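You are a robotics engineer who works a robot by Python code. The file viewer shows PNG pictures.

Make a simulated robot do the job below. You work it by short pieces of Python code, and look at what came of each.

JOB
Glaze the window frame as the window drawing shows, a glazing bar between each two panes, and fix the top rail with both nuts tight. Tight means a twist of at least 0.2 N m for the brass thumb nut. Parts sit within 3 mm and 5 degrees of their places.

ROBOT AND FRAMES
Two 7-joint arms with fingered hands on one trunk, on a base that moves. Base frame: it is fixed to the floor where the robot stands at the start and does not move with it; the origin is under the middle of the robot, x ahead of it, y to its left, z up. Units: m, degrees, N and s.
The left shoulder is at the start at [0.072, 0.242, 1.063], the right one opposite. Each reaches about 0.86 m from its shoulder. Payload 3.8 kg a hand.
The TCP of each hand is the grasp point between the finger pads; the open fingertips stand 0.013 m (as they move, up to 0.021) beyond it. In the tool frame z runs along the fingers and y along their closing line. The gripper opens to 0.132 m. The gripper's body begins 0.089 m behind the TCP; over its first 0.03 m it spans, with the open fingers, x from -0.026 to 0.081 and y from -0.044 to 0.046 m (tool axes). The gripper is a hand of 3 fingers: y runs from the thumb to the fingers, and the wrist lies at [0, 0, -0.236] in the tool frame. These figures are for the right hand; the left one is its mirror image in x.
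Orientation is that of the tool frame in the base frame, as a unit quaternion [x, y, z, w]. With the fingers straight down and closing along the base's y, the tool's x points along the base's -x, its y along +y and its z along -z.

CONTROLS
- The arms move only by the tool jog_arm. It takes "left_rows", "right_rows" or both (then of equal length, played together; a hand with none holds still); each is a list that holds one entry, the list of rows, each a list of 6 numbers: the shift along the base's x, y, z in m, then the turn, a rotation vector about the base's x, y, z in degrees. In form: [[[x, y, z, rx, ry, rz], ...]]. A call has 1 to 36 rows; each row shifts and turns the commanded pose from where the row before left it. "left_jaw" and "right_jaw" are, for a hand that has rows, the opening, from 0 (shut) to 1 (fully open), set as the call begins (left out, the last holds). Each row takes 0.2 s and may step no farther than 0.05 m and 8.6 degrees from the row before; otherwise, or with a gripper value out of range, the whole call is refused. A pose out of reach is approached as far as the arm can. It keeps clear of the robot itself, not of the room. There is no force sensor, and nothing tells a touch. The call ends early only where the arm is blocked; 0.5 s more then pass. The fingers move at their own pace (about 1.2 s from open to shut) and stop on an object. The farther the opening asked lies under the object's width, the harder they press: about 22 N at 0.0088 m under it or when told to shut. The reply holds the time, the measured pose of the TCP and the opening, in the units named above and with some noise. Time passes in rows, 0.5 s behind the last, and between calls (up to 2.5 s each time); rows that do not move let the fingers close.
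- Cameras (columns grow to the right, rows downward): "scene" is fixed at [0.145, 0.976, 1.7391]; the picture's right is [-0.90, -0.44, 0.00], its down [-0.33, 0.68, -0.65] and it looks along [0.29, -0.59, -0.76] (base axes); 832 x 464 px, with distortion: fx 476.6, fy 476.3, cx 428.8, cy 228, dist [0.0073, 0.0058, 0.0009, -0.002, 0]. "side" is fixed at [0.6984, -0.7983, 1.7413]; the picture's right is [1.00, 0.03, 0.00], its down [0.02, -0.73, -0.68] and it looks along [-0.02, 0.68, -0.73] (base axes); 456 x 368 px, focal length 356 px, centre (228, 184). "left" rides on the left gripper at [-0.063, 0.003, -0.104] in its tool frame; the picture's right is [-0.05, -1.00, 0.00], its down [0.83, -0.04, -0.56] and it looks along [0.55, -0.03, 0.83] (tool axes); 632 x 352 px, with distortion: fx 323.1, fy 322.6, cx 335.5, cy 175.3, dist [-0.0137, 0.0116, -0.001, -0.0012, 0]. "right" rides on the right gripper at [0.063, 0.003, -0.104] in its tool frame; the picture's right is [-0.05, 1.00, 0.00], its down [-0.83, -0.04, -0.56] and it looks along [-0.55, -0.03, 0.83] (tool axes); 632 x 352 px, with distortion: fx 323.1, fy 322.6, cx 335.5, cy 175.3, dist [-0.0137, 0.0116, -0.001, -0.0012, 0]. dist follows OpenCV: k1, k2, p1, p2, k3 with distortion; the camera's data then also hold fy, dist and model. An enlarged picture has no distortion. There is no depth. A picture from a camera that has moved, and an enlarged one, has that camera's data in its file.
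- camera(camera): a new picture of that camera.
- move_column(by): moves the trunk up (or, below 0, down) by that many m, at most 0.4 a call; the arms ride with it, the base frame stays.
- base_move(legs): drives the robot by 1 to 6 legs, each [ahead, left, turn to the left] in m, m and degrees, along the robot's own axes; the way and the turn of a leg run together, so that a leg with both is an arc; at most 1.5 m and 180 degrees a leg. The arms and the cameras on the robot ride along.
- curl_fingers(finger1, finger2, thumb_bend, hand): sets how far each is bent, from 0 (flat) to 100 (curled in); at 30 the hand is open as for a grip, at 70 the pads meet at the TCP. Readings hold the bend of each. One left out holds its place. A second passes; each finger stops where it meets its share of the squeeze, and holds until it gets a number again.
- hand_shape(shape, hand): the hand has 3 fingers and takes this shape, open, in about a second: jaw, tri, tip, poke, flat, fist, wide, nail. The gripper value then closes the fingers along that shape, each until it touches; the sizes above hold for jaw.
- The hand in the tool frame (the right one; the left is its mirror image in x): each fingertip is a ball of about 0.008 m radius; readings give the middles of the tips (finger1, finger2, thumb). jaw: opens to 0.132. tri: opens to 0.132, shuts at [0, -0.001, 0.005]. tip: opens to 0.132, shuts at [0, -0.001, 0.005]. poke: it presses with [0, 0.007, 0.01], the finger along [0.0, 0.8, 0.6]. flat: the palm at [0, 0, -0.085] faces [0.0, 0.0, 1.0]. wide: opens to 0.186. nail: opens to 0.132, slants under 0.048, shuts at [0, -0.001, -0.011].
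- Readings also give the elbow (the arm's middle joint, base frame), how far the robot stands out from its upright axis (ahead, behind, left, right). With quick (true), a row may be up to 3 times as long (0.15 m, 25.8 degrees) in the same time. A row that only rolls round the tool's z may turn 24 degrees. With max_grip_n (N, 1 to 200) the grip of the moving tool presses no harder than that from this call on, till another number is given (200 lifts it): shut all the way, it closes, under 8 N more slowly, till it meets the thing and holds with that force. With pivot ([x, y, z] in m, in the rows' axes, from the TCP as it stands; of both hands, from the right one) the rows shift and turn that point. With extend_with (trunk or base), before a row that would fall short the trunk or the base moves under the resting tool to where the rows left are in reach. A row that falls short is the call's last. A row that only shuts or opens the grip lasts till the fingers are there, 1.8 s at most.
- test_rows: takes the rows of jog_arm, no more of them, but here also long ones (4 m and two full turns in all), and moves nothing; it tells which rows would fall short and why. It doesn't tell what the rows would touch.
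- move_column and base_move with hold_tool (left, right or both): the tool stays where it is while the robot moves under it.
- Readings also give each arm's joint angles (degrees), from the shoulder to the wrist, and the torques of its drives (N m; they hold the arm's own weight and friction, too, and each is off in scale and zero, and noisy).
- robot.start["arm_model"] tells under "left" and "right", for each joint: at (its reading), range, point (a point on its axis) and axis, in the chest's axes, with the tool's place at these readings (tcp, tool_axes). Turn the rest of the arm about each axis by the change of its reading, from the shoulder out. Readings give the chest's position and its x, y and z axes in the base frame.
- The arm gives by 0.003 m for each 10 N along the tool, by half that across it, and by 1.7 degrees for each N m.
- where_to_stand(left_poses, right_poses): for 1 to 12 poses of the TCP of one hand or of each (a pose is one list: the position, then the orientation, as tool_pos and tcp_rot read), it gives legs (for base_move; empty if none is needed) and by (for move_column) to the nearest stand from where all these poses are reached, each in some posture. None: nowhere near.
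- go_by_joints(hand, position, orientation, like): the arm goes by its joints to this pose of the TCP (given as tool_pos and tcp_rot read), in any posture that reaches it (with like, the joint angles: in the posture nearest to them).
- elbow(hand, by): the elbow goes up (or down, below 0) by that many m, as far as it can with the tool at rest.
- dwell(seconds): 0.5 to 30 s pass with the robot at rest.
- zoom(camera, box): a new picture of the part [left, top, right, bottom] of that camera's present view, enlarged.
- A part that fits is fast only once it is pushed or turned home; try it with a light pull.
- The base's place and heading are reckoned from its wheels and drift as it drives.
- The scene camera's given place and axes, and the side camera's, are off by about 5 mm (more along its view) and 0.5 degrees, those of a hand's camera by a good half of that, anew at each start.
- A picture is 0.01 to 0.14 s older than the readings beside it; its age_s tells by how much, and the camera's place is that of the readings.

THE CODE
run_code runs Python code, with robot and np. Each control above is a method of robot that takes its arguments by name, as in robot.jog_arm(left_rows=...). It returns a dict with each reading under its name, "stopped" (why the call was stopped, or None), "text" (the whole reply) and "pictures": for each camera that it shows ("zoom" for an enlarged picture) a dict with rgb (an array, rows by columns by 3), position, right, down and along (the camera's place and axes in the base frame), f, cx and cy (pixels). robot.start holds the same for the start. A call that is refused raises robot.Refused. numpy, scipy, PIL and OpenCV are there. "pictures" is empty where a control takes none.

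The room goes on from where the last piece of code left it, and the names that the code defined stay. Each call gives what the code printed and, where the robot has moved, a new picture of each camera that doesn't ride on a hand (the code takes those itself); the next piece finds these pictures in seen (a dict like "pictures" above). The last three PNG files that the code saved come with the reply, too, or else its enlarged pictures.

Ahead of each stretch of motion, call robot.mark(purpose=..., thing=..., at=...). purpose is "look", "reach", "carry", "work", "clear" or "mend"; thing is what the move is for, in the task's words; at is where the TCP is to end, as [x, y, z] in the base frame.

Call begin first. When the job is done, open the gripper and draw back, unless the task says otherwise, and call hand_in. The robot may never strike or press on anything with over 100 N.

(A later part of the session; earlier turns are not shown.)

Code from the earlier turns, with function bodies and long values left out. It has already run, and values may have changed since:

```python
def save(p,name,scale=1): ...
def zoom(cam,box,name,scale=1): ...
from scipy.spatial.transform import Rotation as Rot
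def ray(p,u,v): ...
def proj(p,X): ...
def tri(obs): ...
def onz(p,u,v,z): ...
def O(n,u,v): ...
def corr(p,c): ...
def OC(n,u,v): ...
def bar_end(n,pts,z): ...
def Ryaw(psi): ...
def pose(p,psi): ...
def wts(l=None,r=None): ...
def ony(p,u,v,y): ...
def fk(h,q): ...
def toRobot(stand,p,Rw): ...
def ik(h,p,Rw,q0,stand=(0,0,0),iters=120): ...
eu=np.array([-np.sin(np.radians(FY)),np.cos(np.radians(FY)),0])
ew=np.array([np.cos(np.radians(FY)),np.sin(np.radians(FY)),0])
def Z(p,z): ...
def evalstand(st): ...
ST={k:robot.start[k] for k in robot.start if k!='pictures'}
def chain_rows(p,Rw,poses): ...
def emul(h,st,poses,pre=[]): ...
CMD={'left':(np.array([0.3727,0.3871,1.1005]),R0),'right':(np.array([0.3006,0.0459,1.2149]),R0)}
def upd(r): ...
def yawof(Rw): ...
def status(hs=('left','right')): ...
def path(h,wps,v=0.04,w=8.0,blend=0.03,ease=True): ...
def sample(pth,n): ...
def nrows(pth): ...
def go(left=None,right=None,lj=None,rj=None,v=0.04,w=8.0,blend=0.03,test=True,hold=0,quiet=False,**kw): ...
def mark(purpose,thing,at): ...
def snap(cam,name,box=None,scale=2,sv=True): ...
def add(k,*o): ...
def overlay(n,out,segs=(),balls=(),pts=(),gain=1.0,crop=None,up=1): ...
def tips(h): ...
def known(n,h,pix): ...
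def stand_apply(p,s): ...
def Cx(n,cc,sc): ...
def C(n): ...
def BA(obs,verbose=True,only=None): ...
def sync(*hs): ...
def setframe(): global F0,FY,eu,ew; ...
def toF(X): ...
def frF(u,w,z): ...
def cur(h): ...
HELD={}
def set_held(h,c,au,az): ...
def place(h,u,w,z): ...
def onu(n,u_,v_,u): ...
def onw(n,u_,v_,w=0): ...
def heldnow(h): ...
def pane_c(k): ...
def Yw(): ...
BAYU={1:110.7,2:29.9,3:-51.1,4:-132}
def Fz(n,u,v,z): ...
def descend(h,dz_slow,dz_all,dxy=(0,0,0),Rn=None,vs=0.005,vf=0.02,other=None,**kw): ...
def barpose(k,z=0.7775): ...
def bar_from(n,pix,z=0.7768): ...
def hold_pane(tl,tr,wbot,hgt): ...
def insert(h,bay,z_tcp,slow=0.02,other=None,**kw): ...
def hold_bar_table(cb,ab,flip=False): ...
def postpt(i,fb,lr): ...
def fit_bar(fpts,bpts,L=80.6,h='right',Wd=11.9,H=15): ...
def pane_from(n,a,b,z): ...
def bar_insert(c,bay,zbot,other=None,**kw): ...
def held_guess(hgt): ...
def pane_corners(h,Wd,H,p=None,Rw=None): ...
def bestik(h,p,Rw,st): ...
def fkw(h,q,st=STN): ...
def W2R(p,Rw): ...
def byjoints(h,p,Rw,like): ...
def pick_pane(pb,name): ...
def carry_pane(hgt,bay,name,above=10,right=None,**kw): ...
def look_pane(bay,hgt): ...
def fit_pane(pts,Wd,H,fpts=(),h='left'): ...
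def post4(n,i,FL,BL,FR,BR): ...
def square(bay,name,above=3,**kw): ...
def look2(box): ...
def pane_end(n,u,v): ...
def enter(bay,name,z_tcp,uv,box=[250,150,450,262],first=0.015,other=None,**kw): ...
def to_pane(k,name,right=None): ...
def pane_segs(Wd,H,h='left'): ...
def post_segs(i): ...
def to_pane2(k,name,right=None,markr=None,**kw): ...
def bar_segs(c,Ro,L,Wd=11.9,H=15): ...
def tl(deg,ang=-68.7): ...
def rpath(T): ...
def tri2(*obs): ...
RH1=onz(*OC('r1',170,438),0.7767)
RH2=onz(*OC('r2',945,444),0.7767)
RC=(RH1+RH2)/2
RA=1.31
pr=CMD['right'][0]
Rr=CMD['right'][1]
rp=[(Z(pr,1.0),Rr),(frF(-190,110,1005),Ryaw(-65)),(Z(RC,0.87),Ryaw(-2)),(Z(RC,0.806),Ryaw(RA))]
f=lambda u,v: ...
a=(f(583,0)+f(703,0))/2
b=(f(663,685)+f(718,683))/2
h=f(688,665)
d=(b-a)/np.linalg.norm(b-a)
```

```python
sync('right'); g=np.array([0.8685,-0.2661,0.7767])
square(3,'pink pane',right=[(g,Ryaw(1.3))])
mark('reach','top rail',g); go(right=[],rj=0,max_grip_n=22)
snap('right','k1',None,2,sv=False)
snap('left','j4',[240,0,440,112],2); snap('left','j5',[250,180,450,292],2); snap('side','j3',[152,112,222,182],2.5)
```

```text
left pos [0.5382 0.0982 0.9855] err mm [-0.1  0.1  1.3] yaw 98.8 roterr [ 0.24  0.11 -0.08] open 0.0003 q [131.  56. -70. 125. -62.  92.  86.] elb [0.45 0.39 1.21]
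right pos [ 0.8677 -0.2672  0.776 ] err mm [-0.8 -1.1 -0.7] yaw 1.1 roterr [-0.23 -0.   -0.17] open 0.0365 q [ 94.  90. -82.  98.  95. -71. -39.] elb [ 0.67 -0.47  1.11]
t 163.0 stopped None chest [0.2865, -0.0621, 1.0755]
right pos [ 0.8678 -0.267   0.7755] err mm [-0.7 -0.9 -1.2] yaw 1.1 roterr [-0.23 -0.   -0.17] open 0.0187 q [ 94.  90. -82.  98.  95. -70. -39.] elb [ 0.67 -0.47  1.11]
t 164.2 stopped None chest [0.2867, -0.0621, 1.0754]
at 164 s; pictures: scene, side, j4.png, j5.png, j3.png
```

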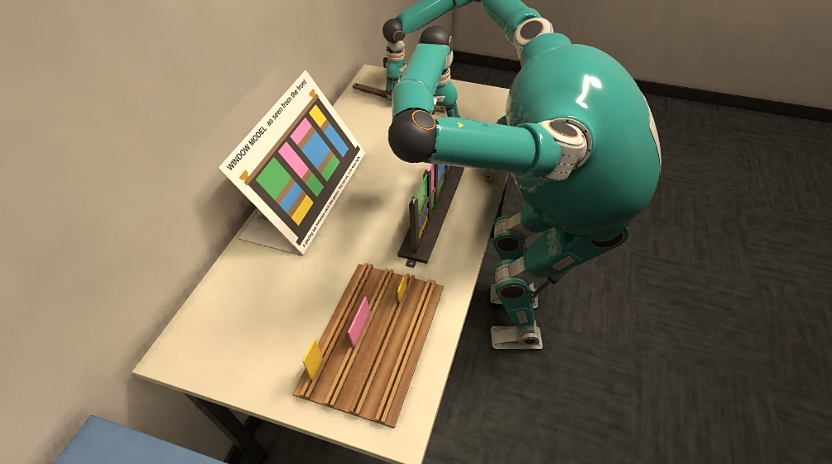

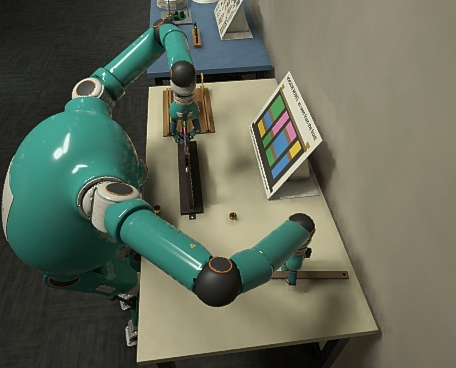

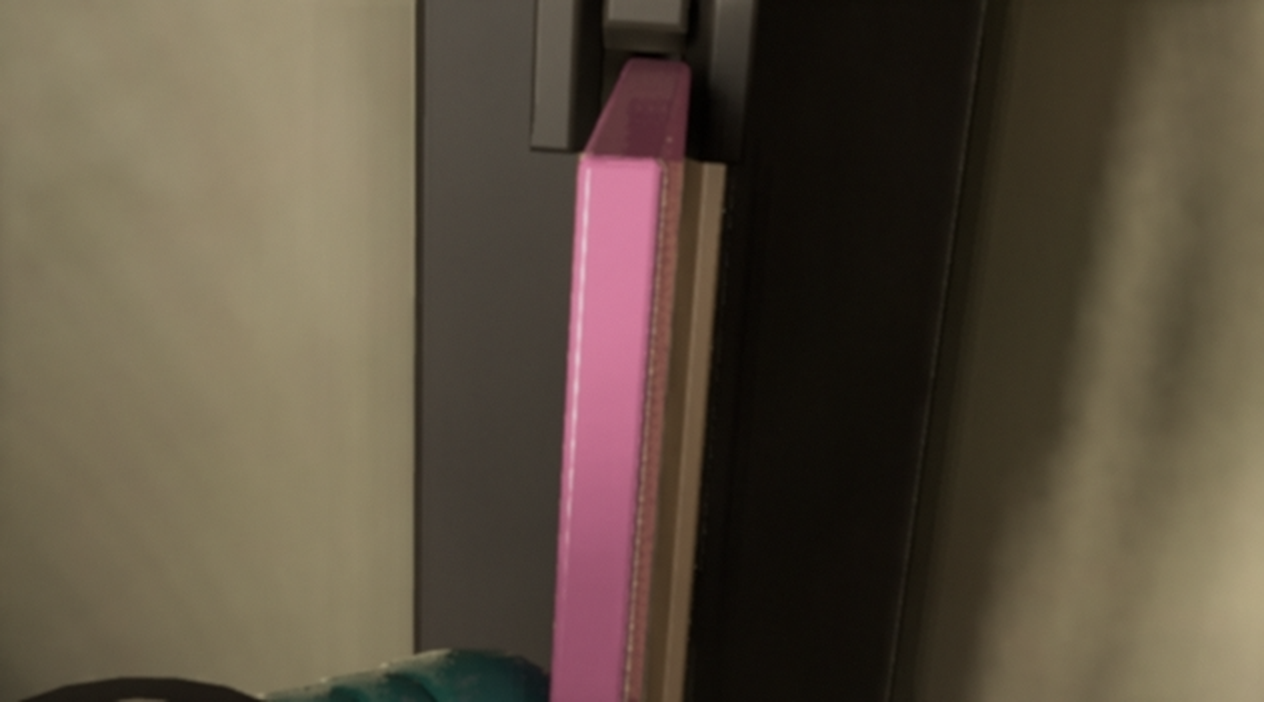

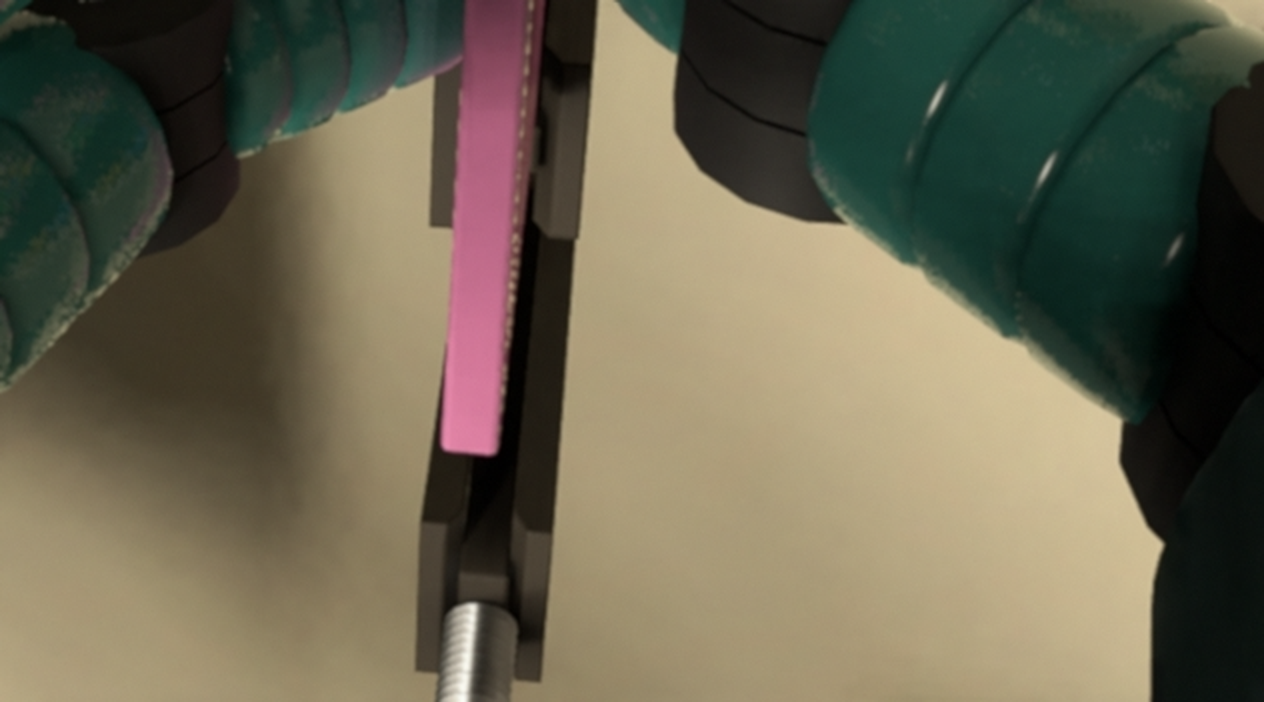

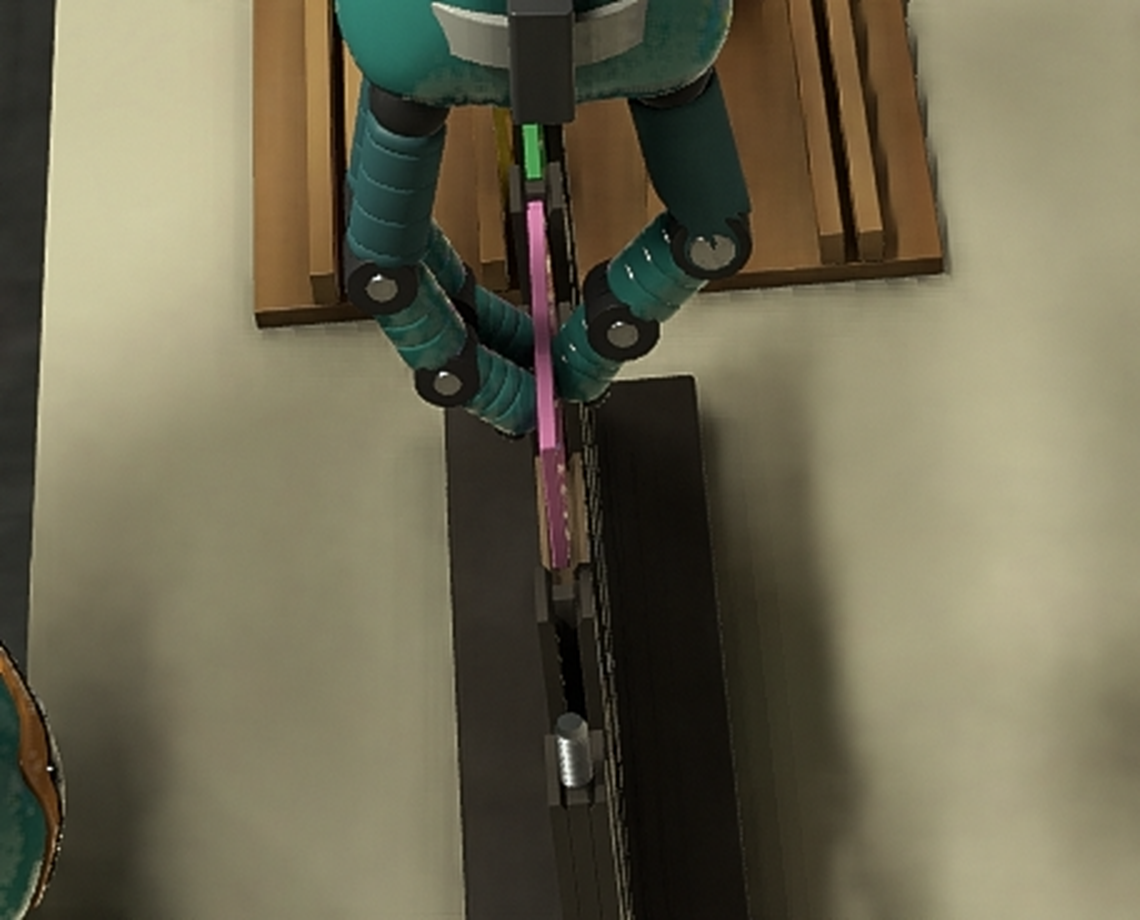

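```python
c=fit_pane([('j4',657,60,(1,0)),('j4',622,157,(1,1)),('j5',469,455,(-1,1)),('j3',549,447,(-1,1)),('j3',561,568,(-1,0))],92,39,post4('j4',3,None,None,(531,150),(740,163))+post4('j5',4,None,(588,66),(429,226),(578,238))+post4('j5',5,(421,521),(551,533),(415,670),(541,681)))
f=toF(c)
if abs(f[0]-BAYU[3])<1.3 and abs(f[1])<1.5:
    ok=enter(3,'pink pane',0.9435,(469,455),box=[250,180,450,292])
    snap('left','j6',[220,0,450,290],2); snap('side','j3',[152,114,222,184],2)
```

```text
cam shift [ 1.8  1.4 -1.6] rms 0.65 bottom centre [-50.07   0.61 954.87] +-u 0.20 rot(w,u,z) [-0.06  0.03 -0.57] in tool [-2.4 -2.3 30.6]
corr [-1.0728 -0.6001 -0.0034]
left pos [0.5375 0.1002 0.9729] err mm [-0.5  3.2  2.4] yaw 99.4 roterr [-0.04 -0.14 -0.  ] open 0.0008 q [130.  56. -71. 126. -63.  91.  87.] elb [0.46 0.39 1.2 ]
t 165.5 stopped None chest [0.2859, -0.0616, 1.0768]
[11.09, 1.67, 5.71, -0.99, 0.02, -1.99, -0.22]
pane end 454 506
SHIFTED, stopping
at 165 s; pictures: scene, side, j5.png, j6.png, j3.png
```

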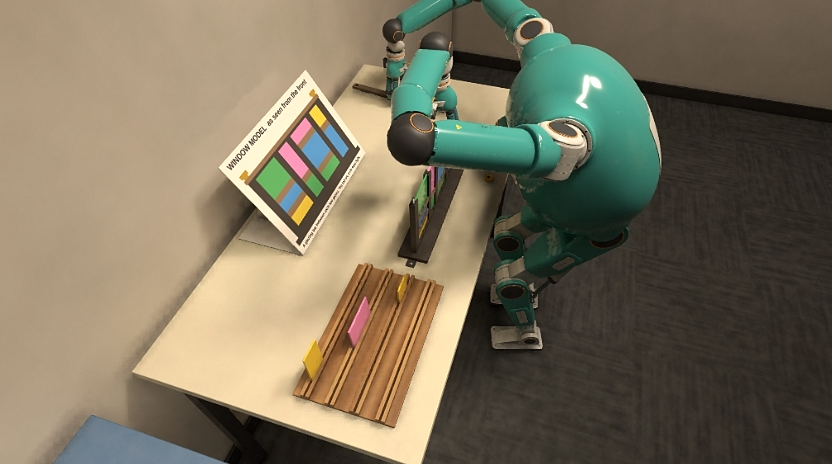

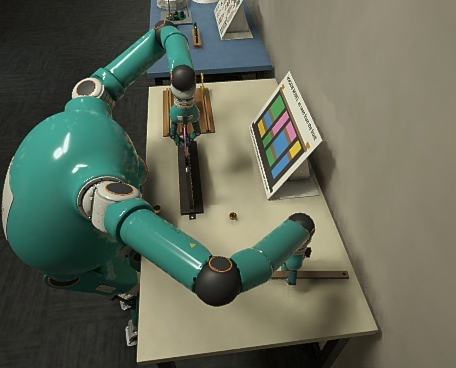

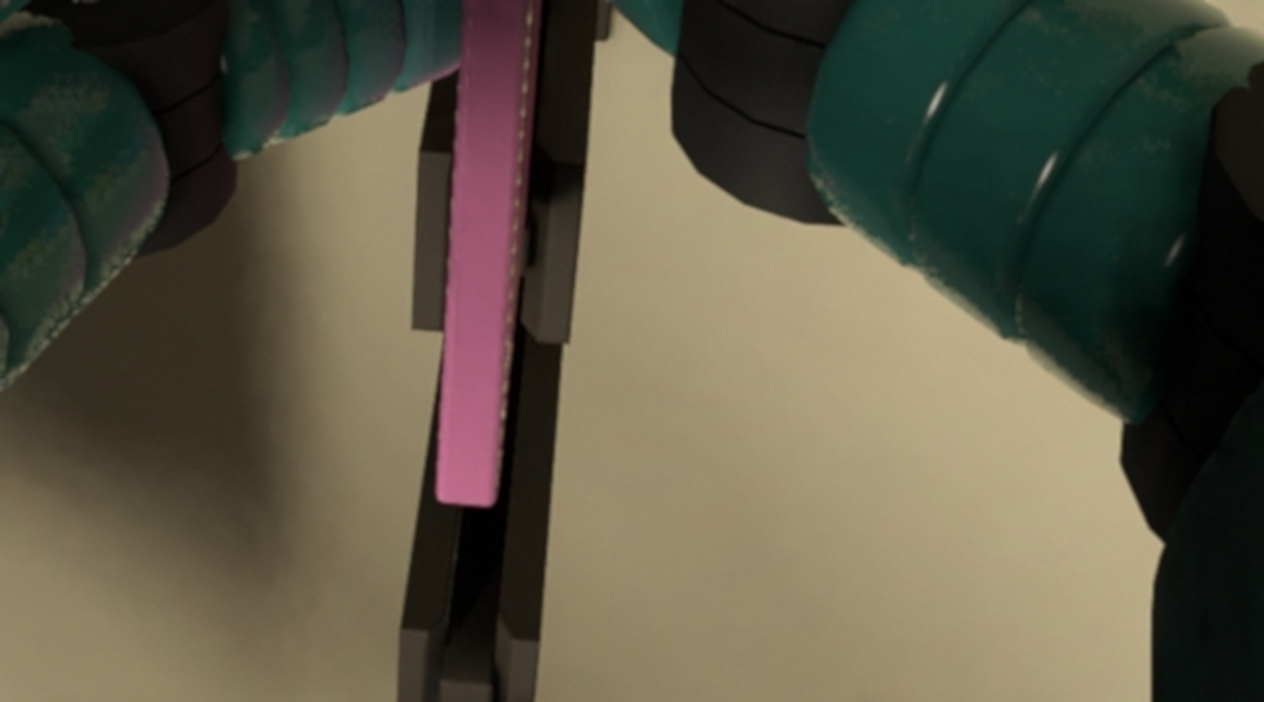

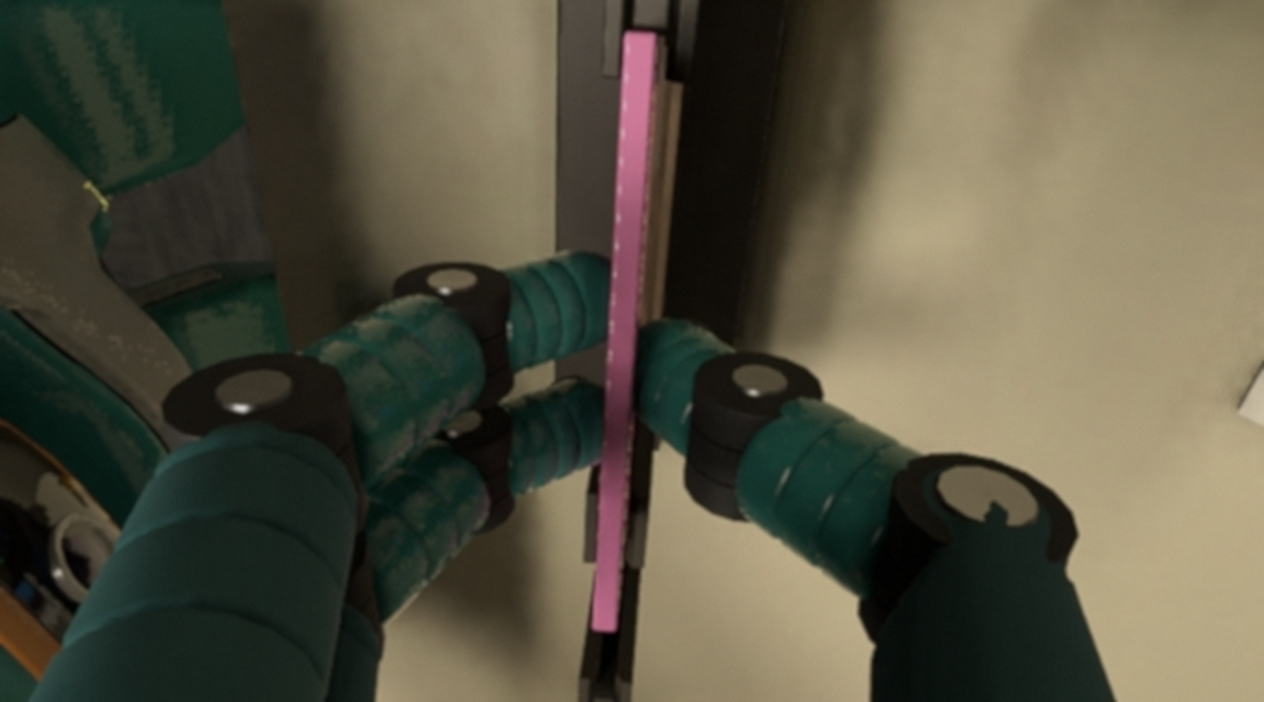

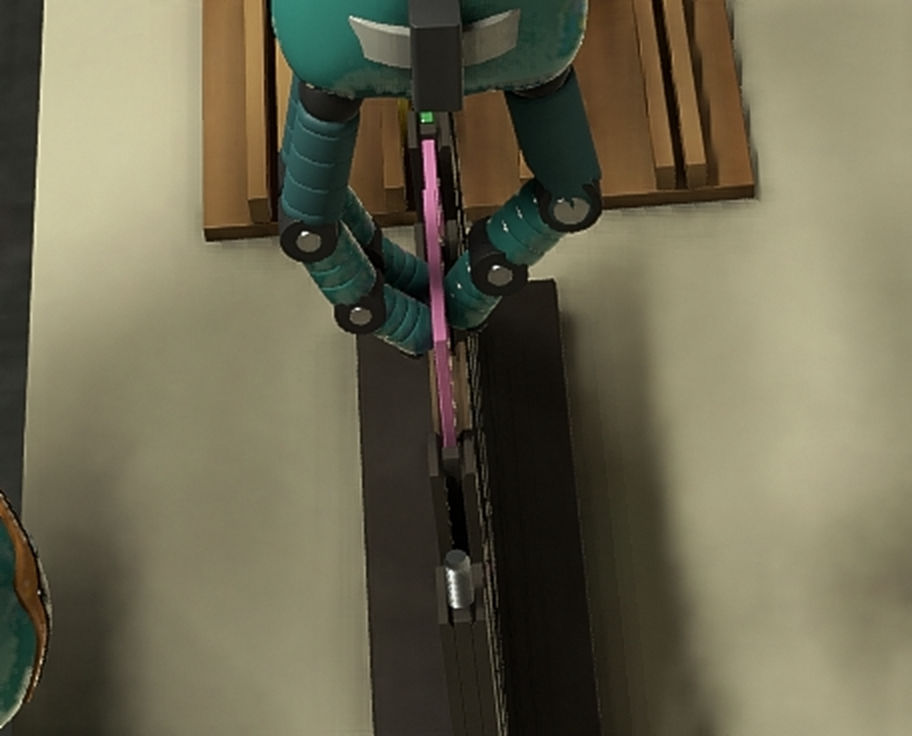

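```python
snap('left','j4',[240,0,440,112],2); snap('side','j3',[165,128,207,170],2.5); snap('scene','s1',[410,105,480,205],1.5)
print(ST['left_joint torques'])
```

```text
[11.09, 1.67, 5.71, -0.99, 0.02, -1.99, -0.22]
at 165 s; pictures: j4.png, j3.png, s1.png
```

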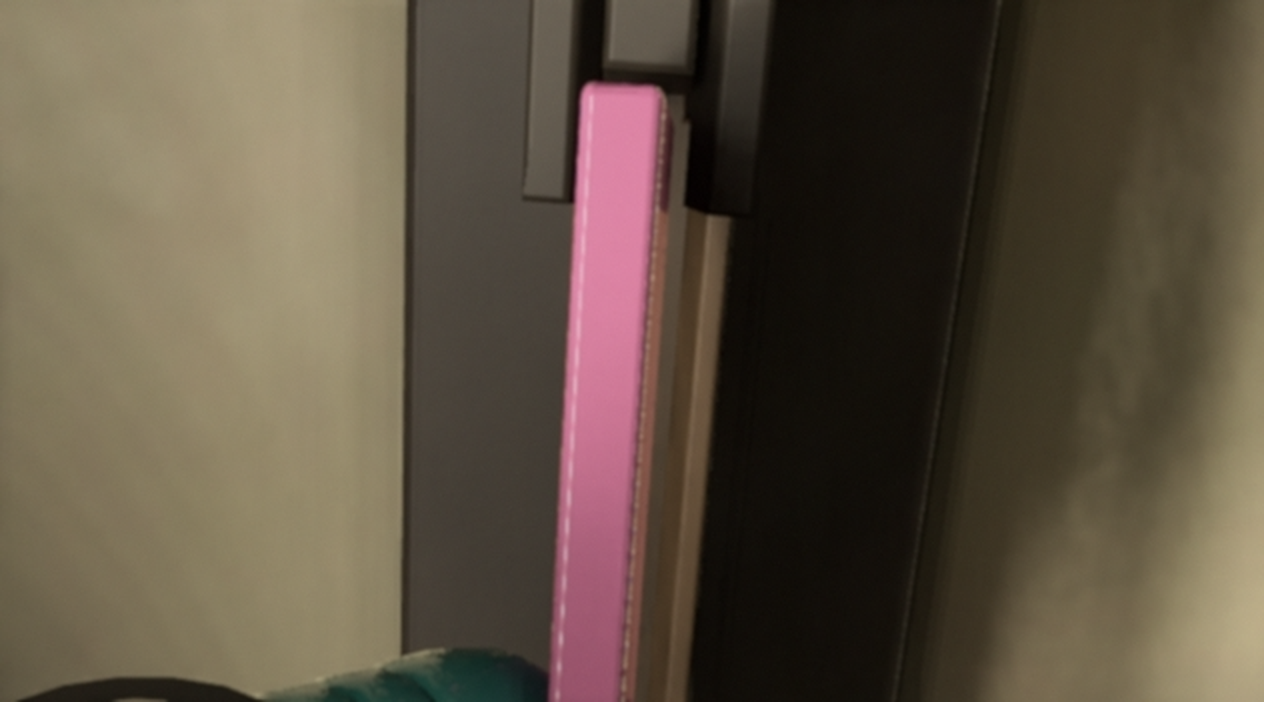

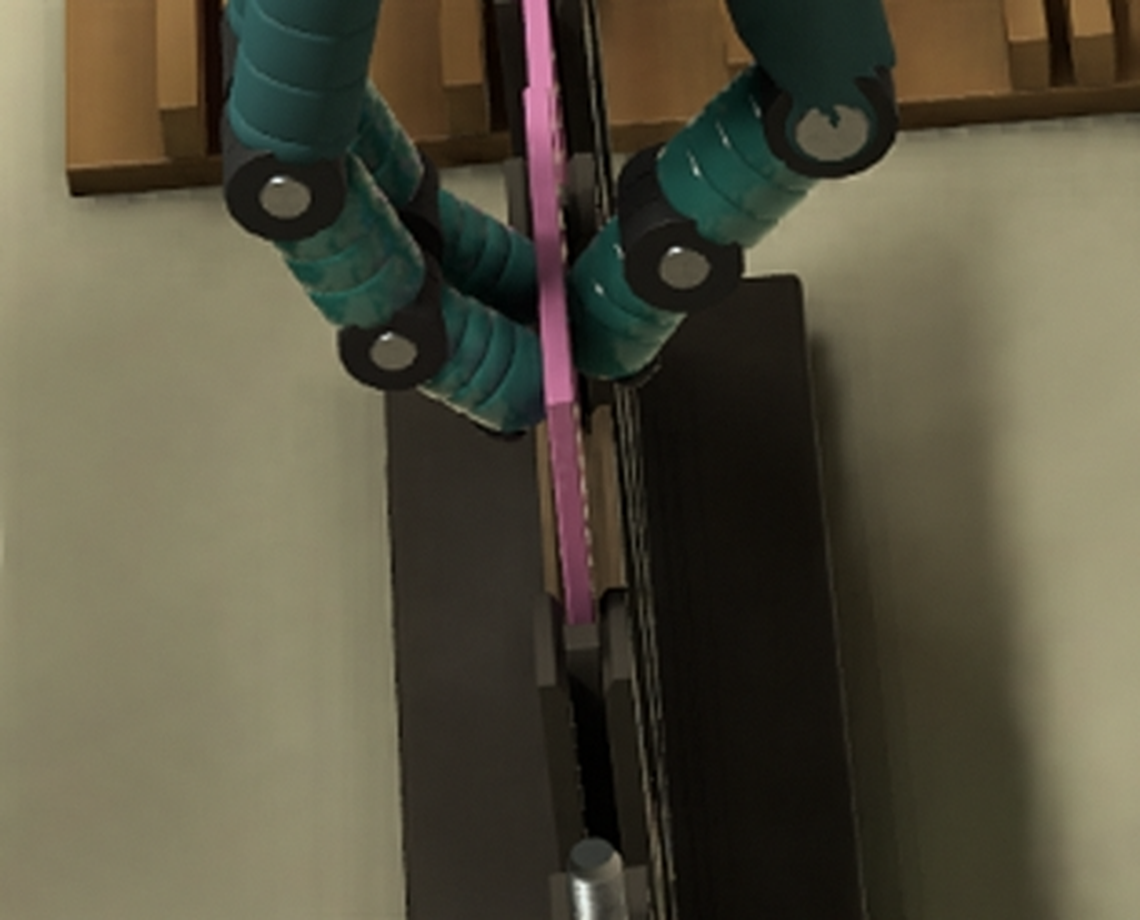

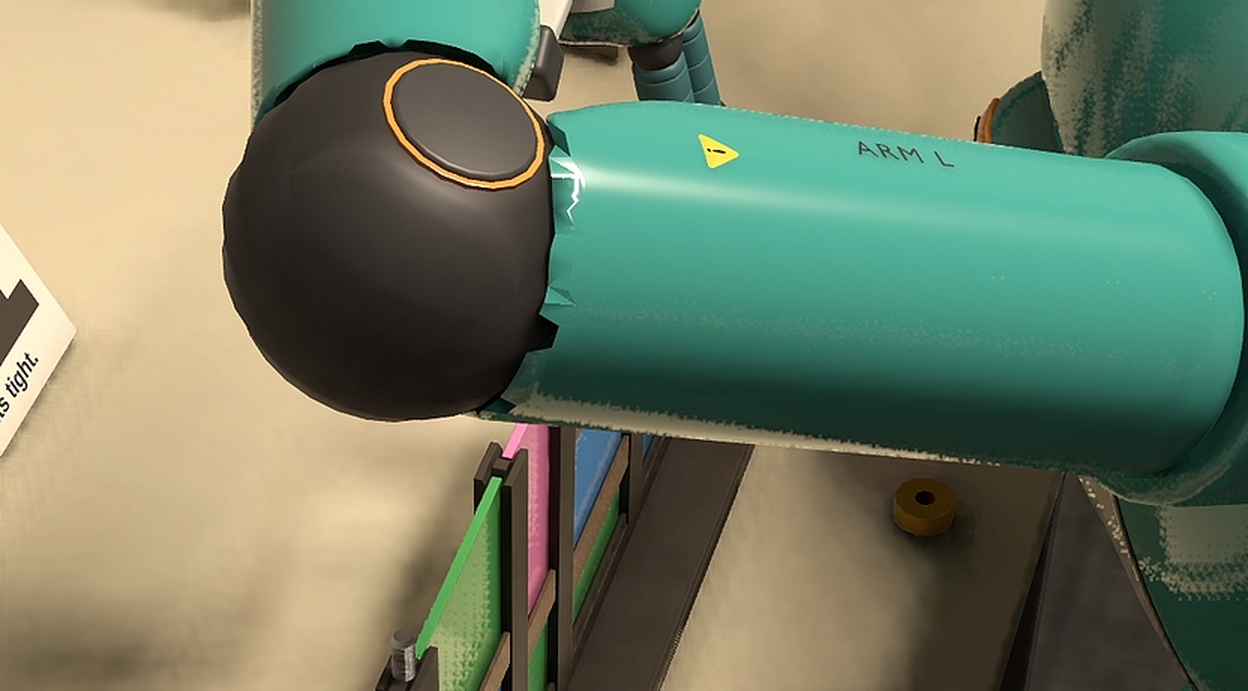

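```python
c=fit_pane([('j4',623,83,(1,1)),('j5',465,505,(-1,1)),('j3',540,88,(1,1)),('j3',561,402,(-1,1)),('j3',579,624,(-1,0))],92,39,post4('j4',3,None,None,(522,199),(751,215))+post4('j5',4,(420,151),(585,163),(411,328),(570,343))+post4('j5',5,(402,627),(539,640),None,None))
def corners(Wd,H,h='left'):
    c,Ro=heldnow(h)
    for a in(1,-1):
        for b in(0,1): print((a,b),toF(c+Ro.apply(np.array([0,a*Wd/2,b*H])/1000)).round(1))
corners(92,39)
overlay('j3','o3.png',pane_segs(92,39)+post_segs(4)+post_segs(3),gain=1.4)
```

```text
cam shift [ 1.6  0.3 -0.6] rms 0.51 bottom centre [-52.42  -0.46 943.24] +-u 0.22 rot(w,u,z) [-9.08  1.06  0.28] in tool [ 2.1 -1.7 29.6]
(1, 0) [ -7.   -0.7 936. ]
(1, 1) [ -0.8  -0.  974.5]
(-1, 0) [-97.8  -0.2 950.5]
(-1, 1) [-91.7   0.5 989. ]
at 165 s; pictures: o3.png
```

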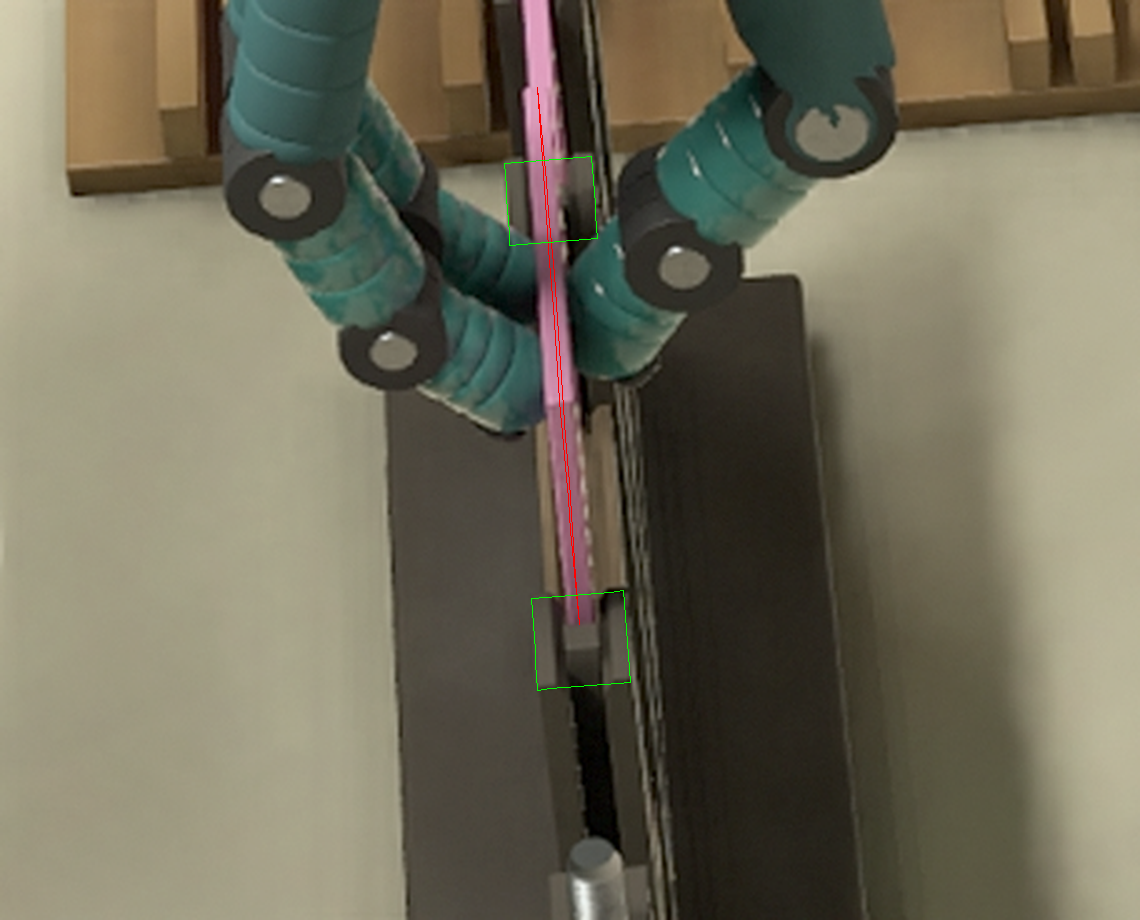

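```python
def place_rot(h,u,w,z,rw):
    Rf=Rot.from_matrix(np.stack([ew,eu,[0,0,1]],1))*Rot.from_rotvec([np.radians(rw),0,0]); o,Ro=HELD[h]; Rw=Rf*Ro.inv()
    return frF(u,w,z)-Rw.apply(o),Rw
t=place_rot('left',-50.8,0,950.5,-3); print(toF(CMD['left'][0]),toF(cur('left')[0]),toF(t[0]))
mark('mend','pink pane',t[0]); go(left=[t],v=0.004,w=2.0)
print(ST['left_joint torques'])
snap('left','j4',[240,0,440,112],2); snap('left','j5',[250,180,450,292],2); snap('side','j3',[165,128,207,170],2.5)
```

```text
[-53.9087  -0.384  970.4966] [-50.7218  -0.3676 972.9   ] [-52.2523  -0.46   980.1716]
left pos [0.539  0.0982 0.9807] err mm [ 1.4 -0.5  0.5] yaw 99.5 roterr [-0.23  0.05  0.08] open 0.0004 q [133.  52. -73. 124. -63.  95.  90.] elb [0.47 0.36 1.21]
t 166.9 stopped None chest [0.2854, -0.0631, 1.0755]
[12.91, 4.29, 5.03, -1.54, 0.11, 0.51, -0.24]
at 167 s; pictures: scene, side, j4.png, j5.png, j3.png
```

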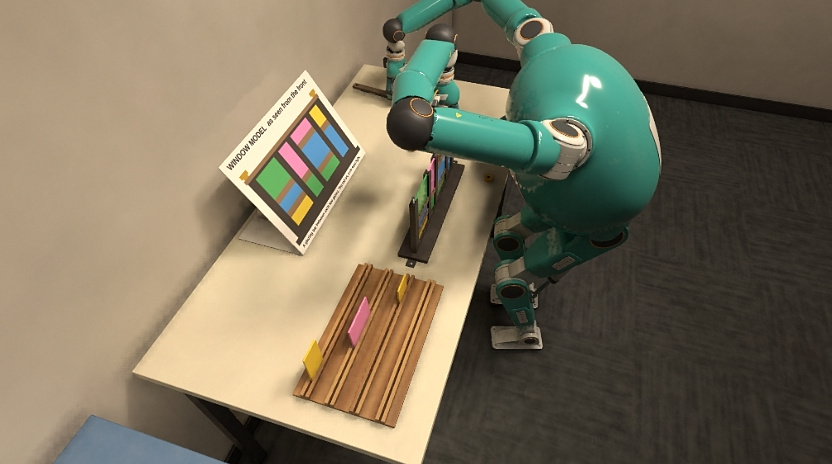

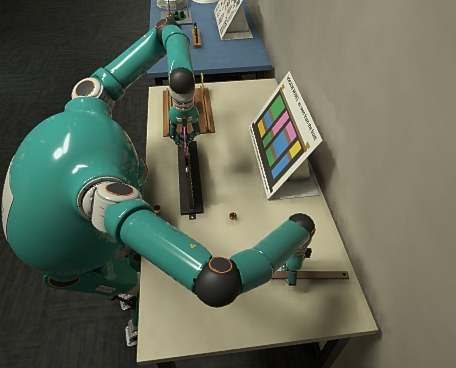

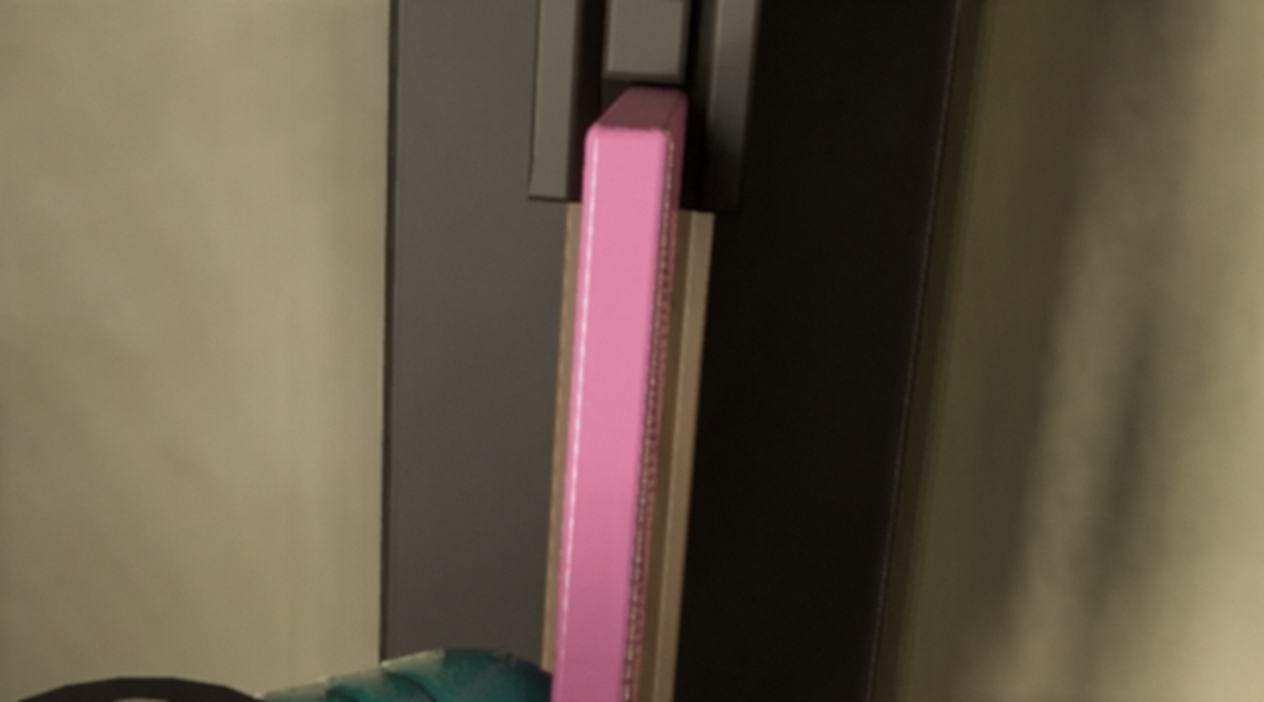

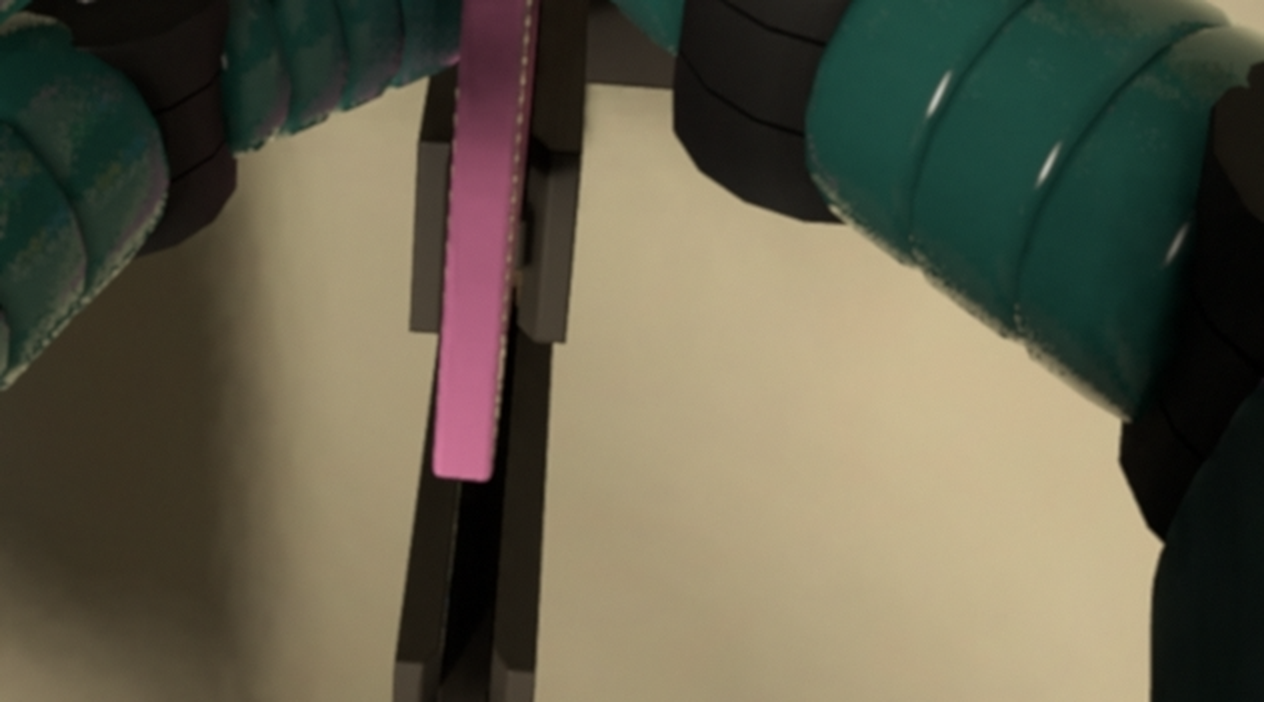

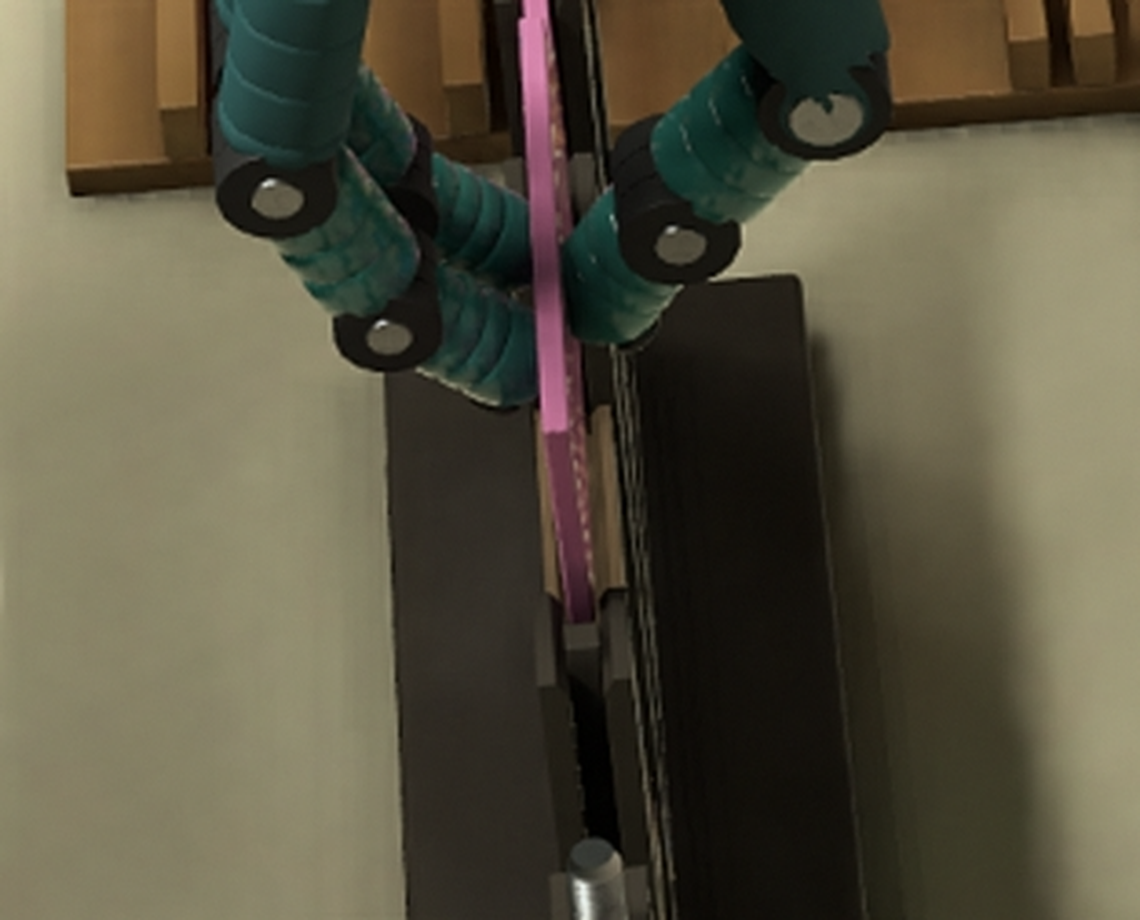

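```python
c=fit_pane([('j4',628,127,(1,1)),('j5',462,479,(-1,1)),('j3',534,20,(1,1)),('j3',556,430,(-1,1))],92,39,post4('j4',3,None,None,(529,198),(737,212))+post4('j5',4,(419,141),(580,153),(409,330),(566,342))+post4('j5',5,(396,660),(534,671),None,None))
corners(92,39)
overlay('j3','o3.png',pane_segs(92,39)+post_segs(4)+post_segs(3),gain=1.4)
overlay('j4','o4.png',pane_segs(92,39)+post_segs(4)+post_segs(3),gain=1.4)
```

```text
cam shift [ 1.1  0.8 -0.5] rms 0.45 bottom centre [-49.25   0.72 950.11] +-u 30010.65 rot(w,u,z) [ 1.78 -1.05 -0.48] in tool [-0.2 -1.2 30.8]
(1, 0) [ -3.3   1.1 951.5]
(1, 1) [ -4.5   0.4 990.5]
(-1, 0) [-95.2   0.4 948.7]
(-1, 1) [-96.4  -0.4 987.7]
at 167 s; pictures: o3.png, o4.png
```

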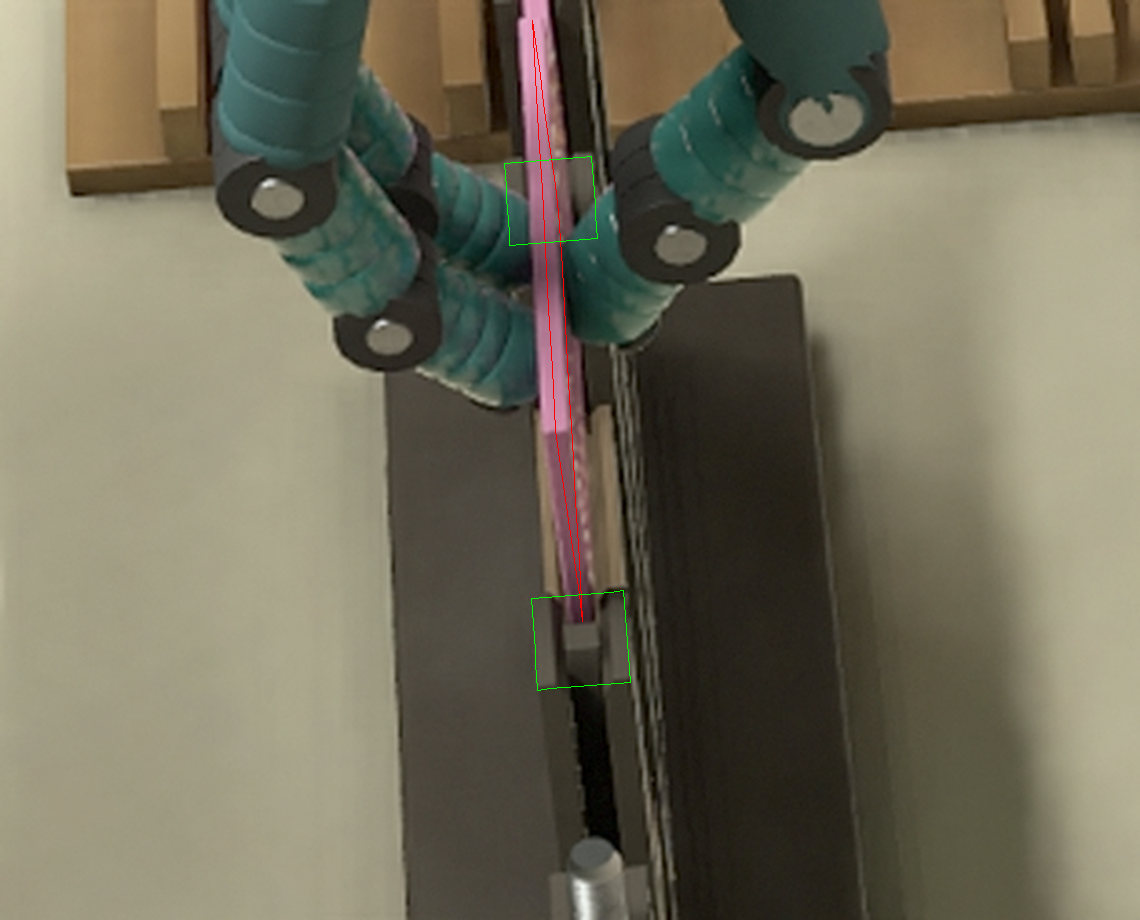

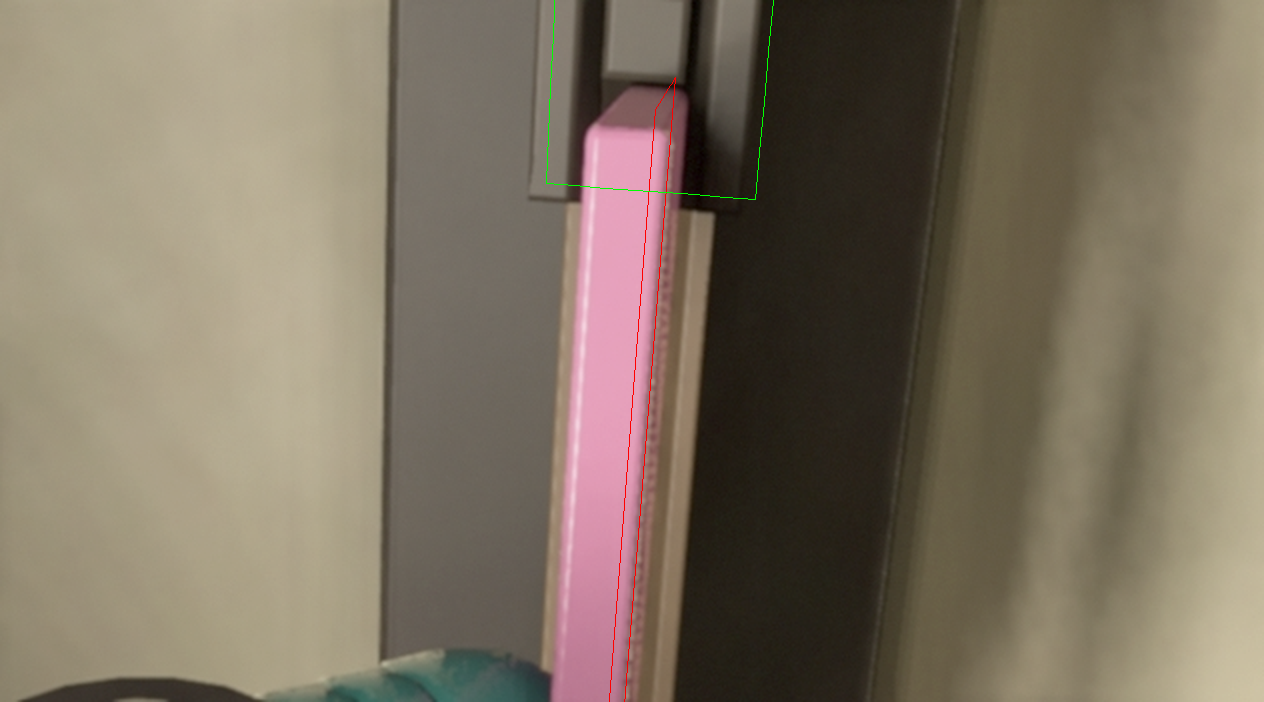

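```python
c=fit_pane([('j4',628,127,(1,1)),('j4',657,88,(1,0)),('j5',462,479,(-1,1)),('j3',534,20,(1,1)),('j3',556,430,(-1,1))],92,39,post4('j4',3,None,None,(529,198),(737,212))+post4('j5',4,(419,141),(580,153),(409,330),(566,342))+post4('j5',5,(396,660),(534,671),None,None))
corners(92,39)
snap('left','j7',[300,0,400,56],2); overlay('j7','o7.png',gain=2.0)
snap('side','j8',[178,150,198,166],2.5)
```

```text
cam shift [ 1.   0.9 -0.6] rms 0.45 bottom centre [-49.13   0.69 950.12] +-u 0.15 rot(w,u,z) [ 1.89 -0.99 -0.48] in tool [-0.3 -1.2 30.8]
(1, 0) [ -3.2   1.1 951.6]
(1, 1) [ -4.4   0.4 990.6]
(-1, 0) [-95.1   0.3 948.6]
(-1, 1) [-96.4  -0.4 987.6]
at 167 s; pictures: j7.png, o7.png, j8.png
```

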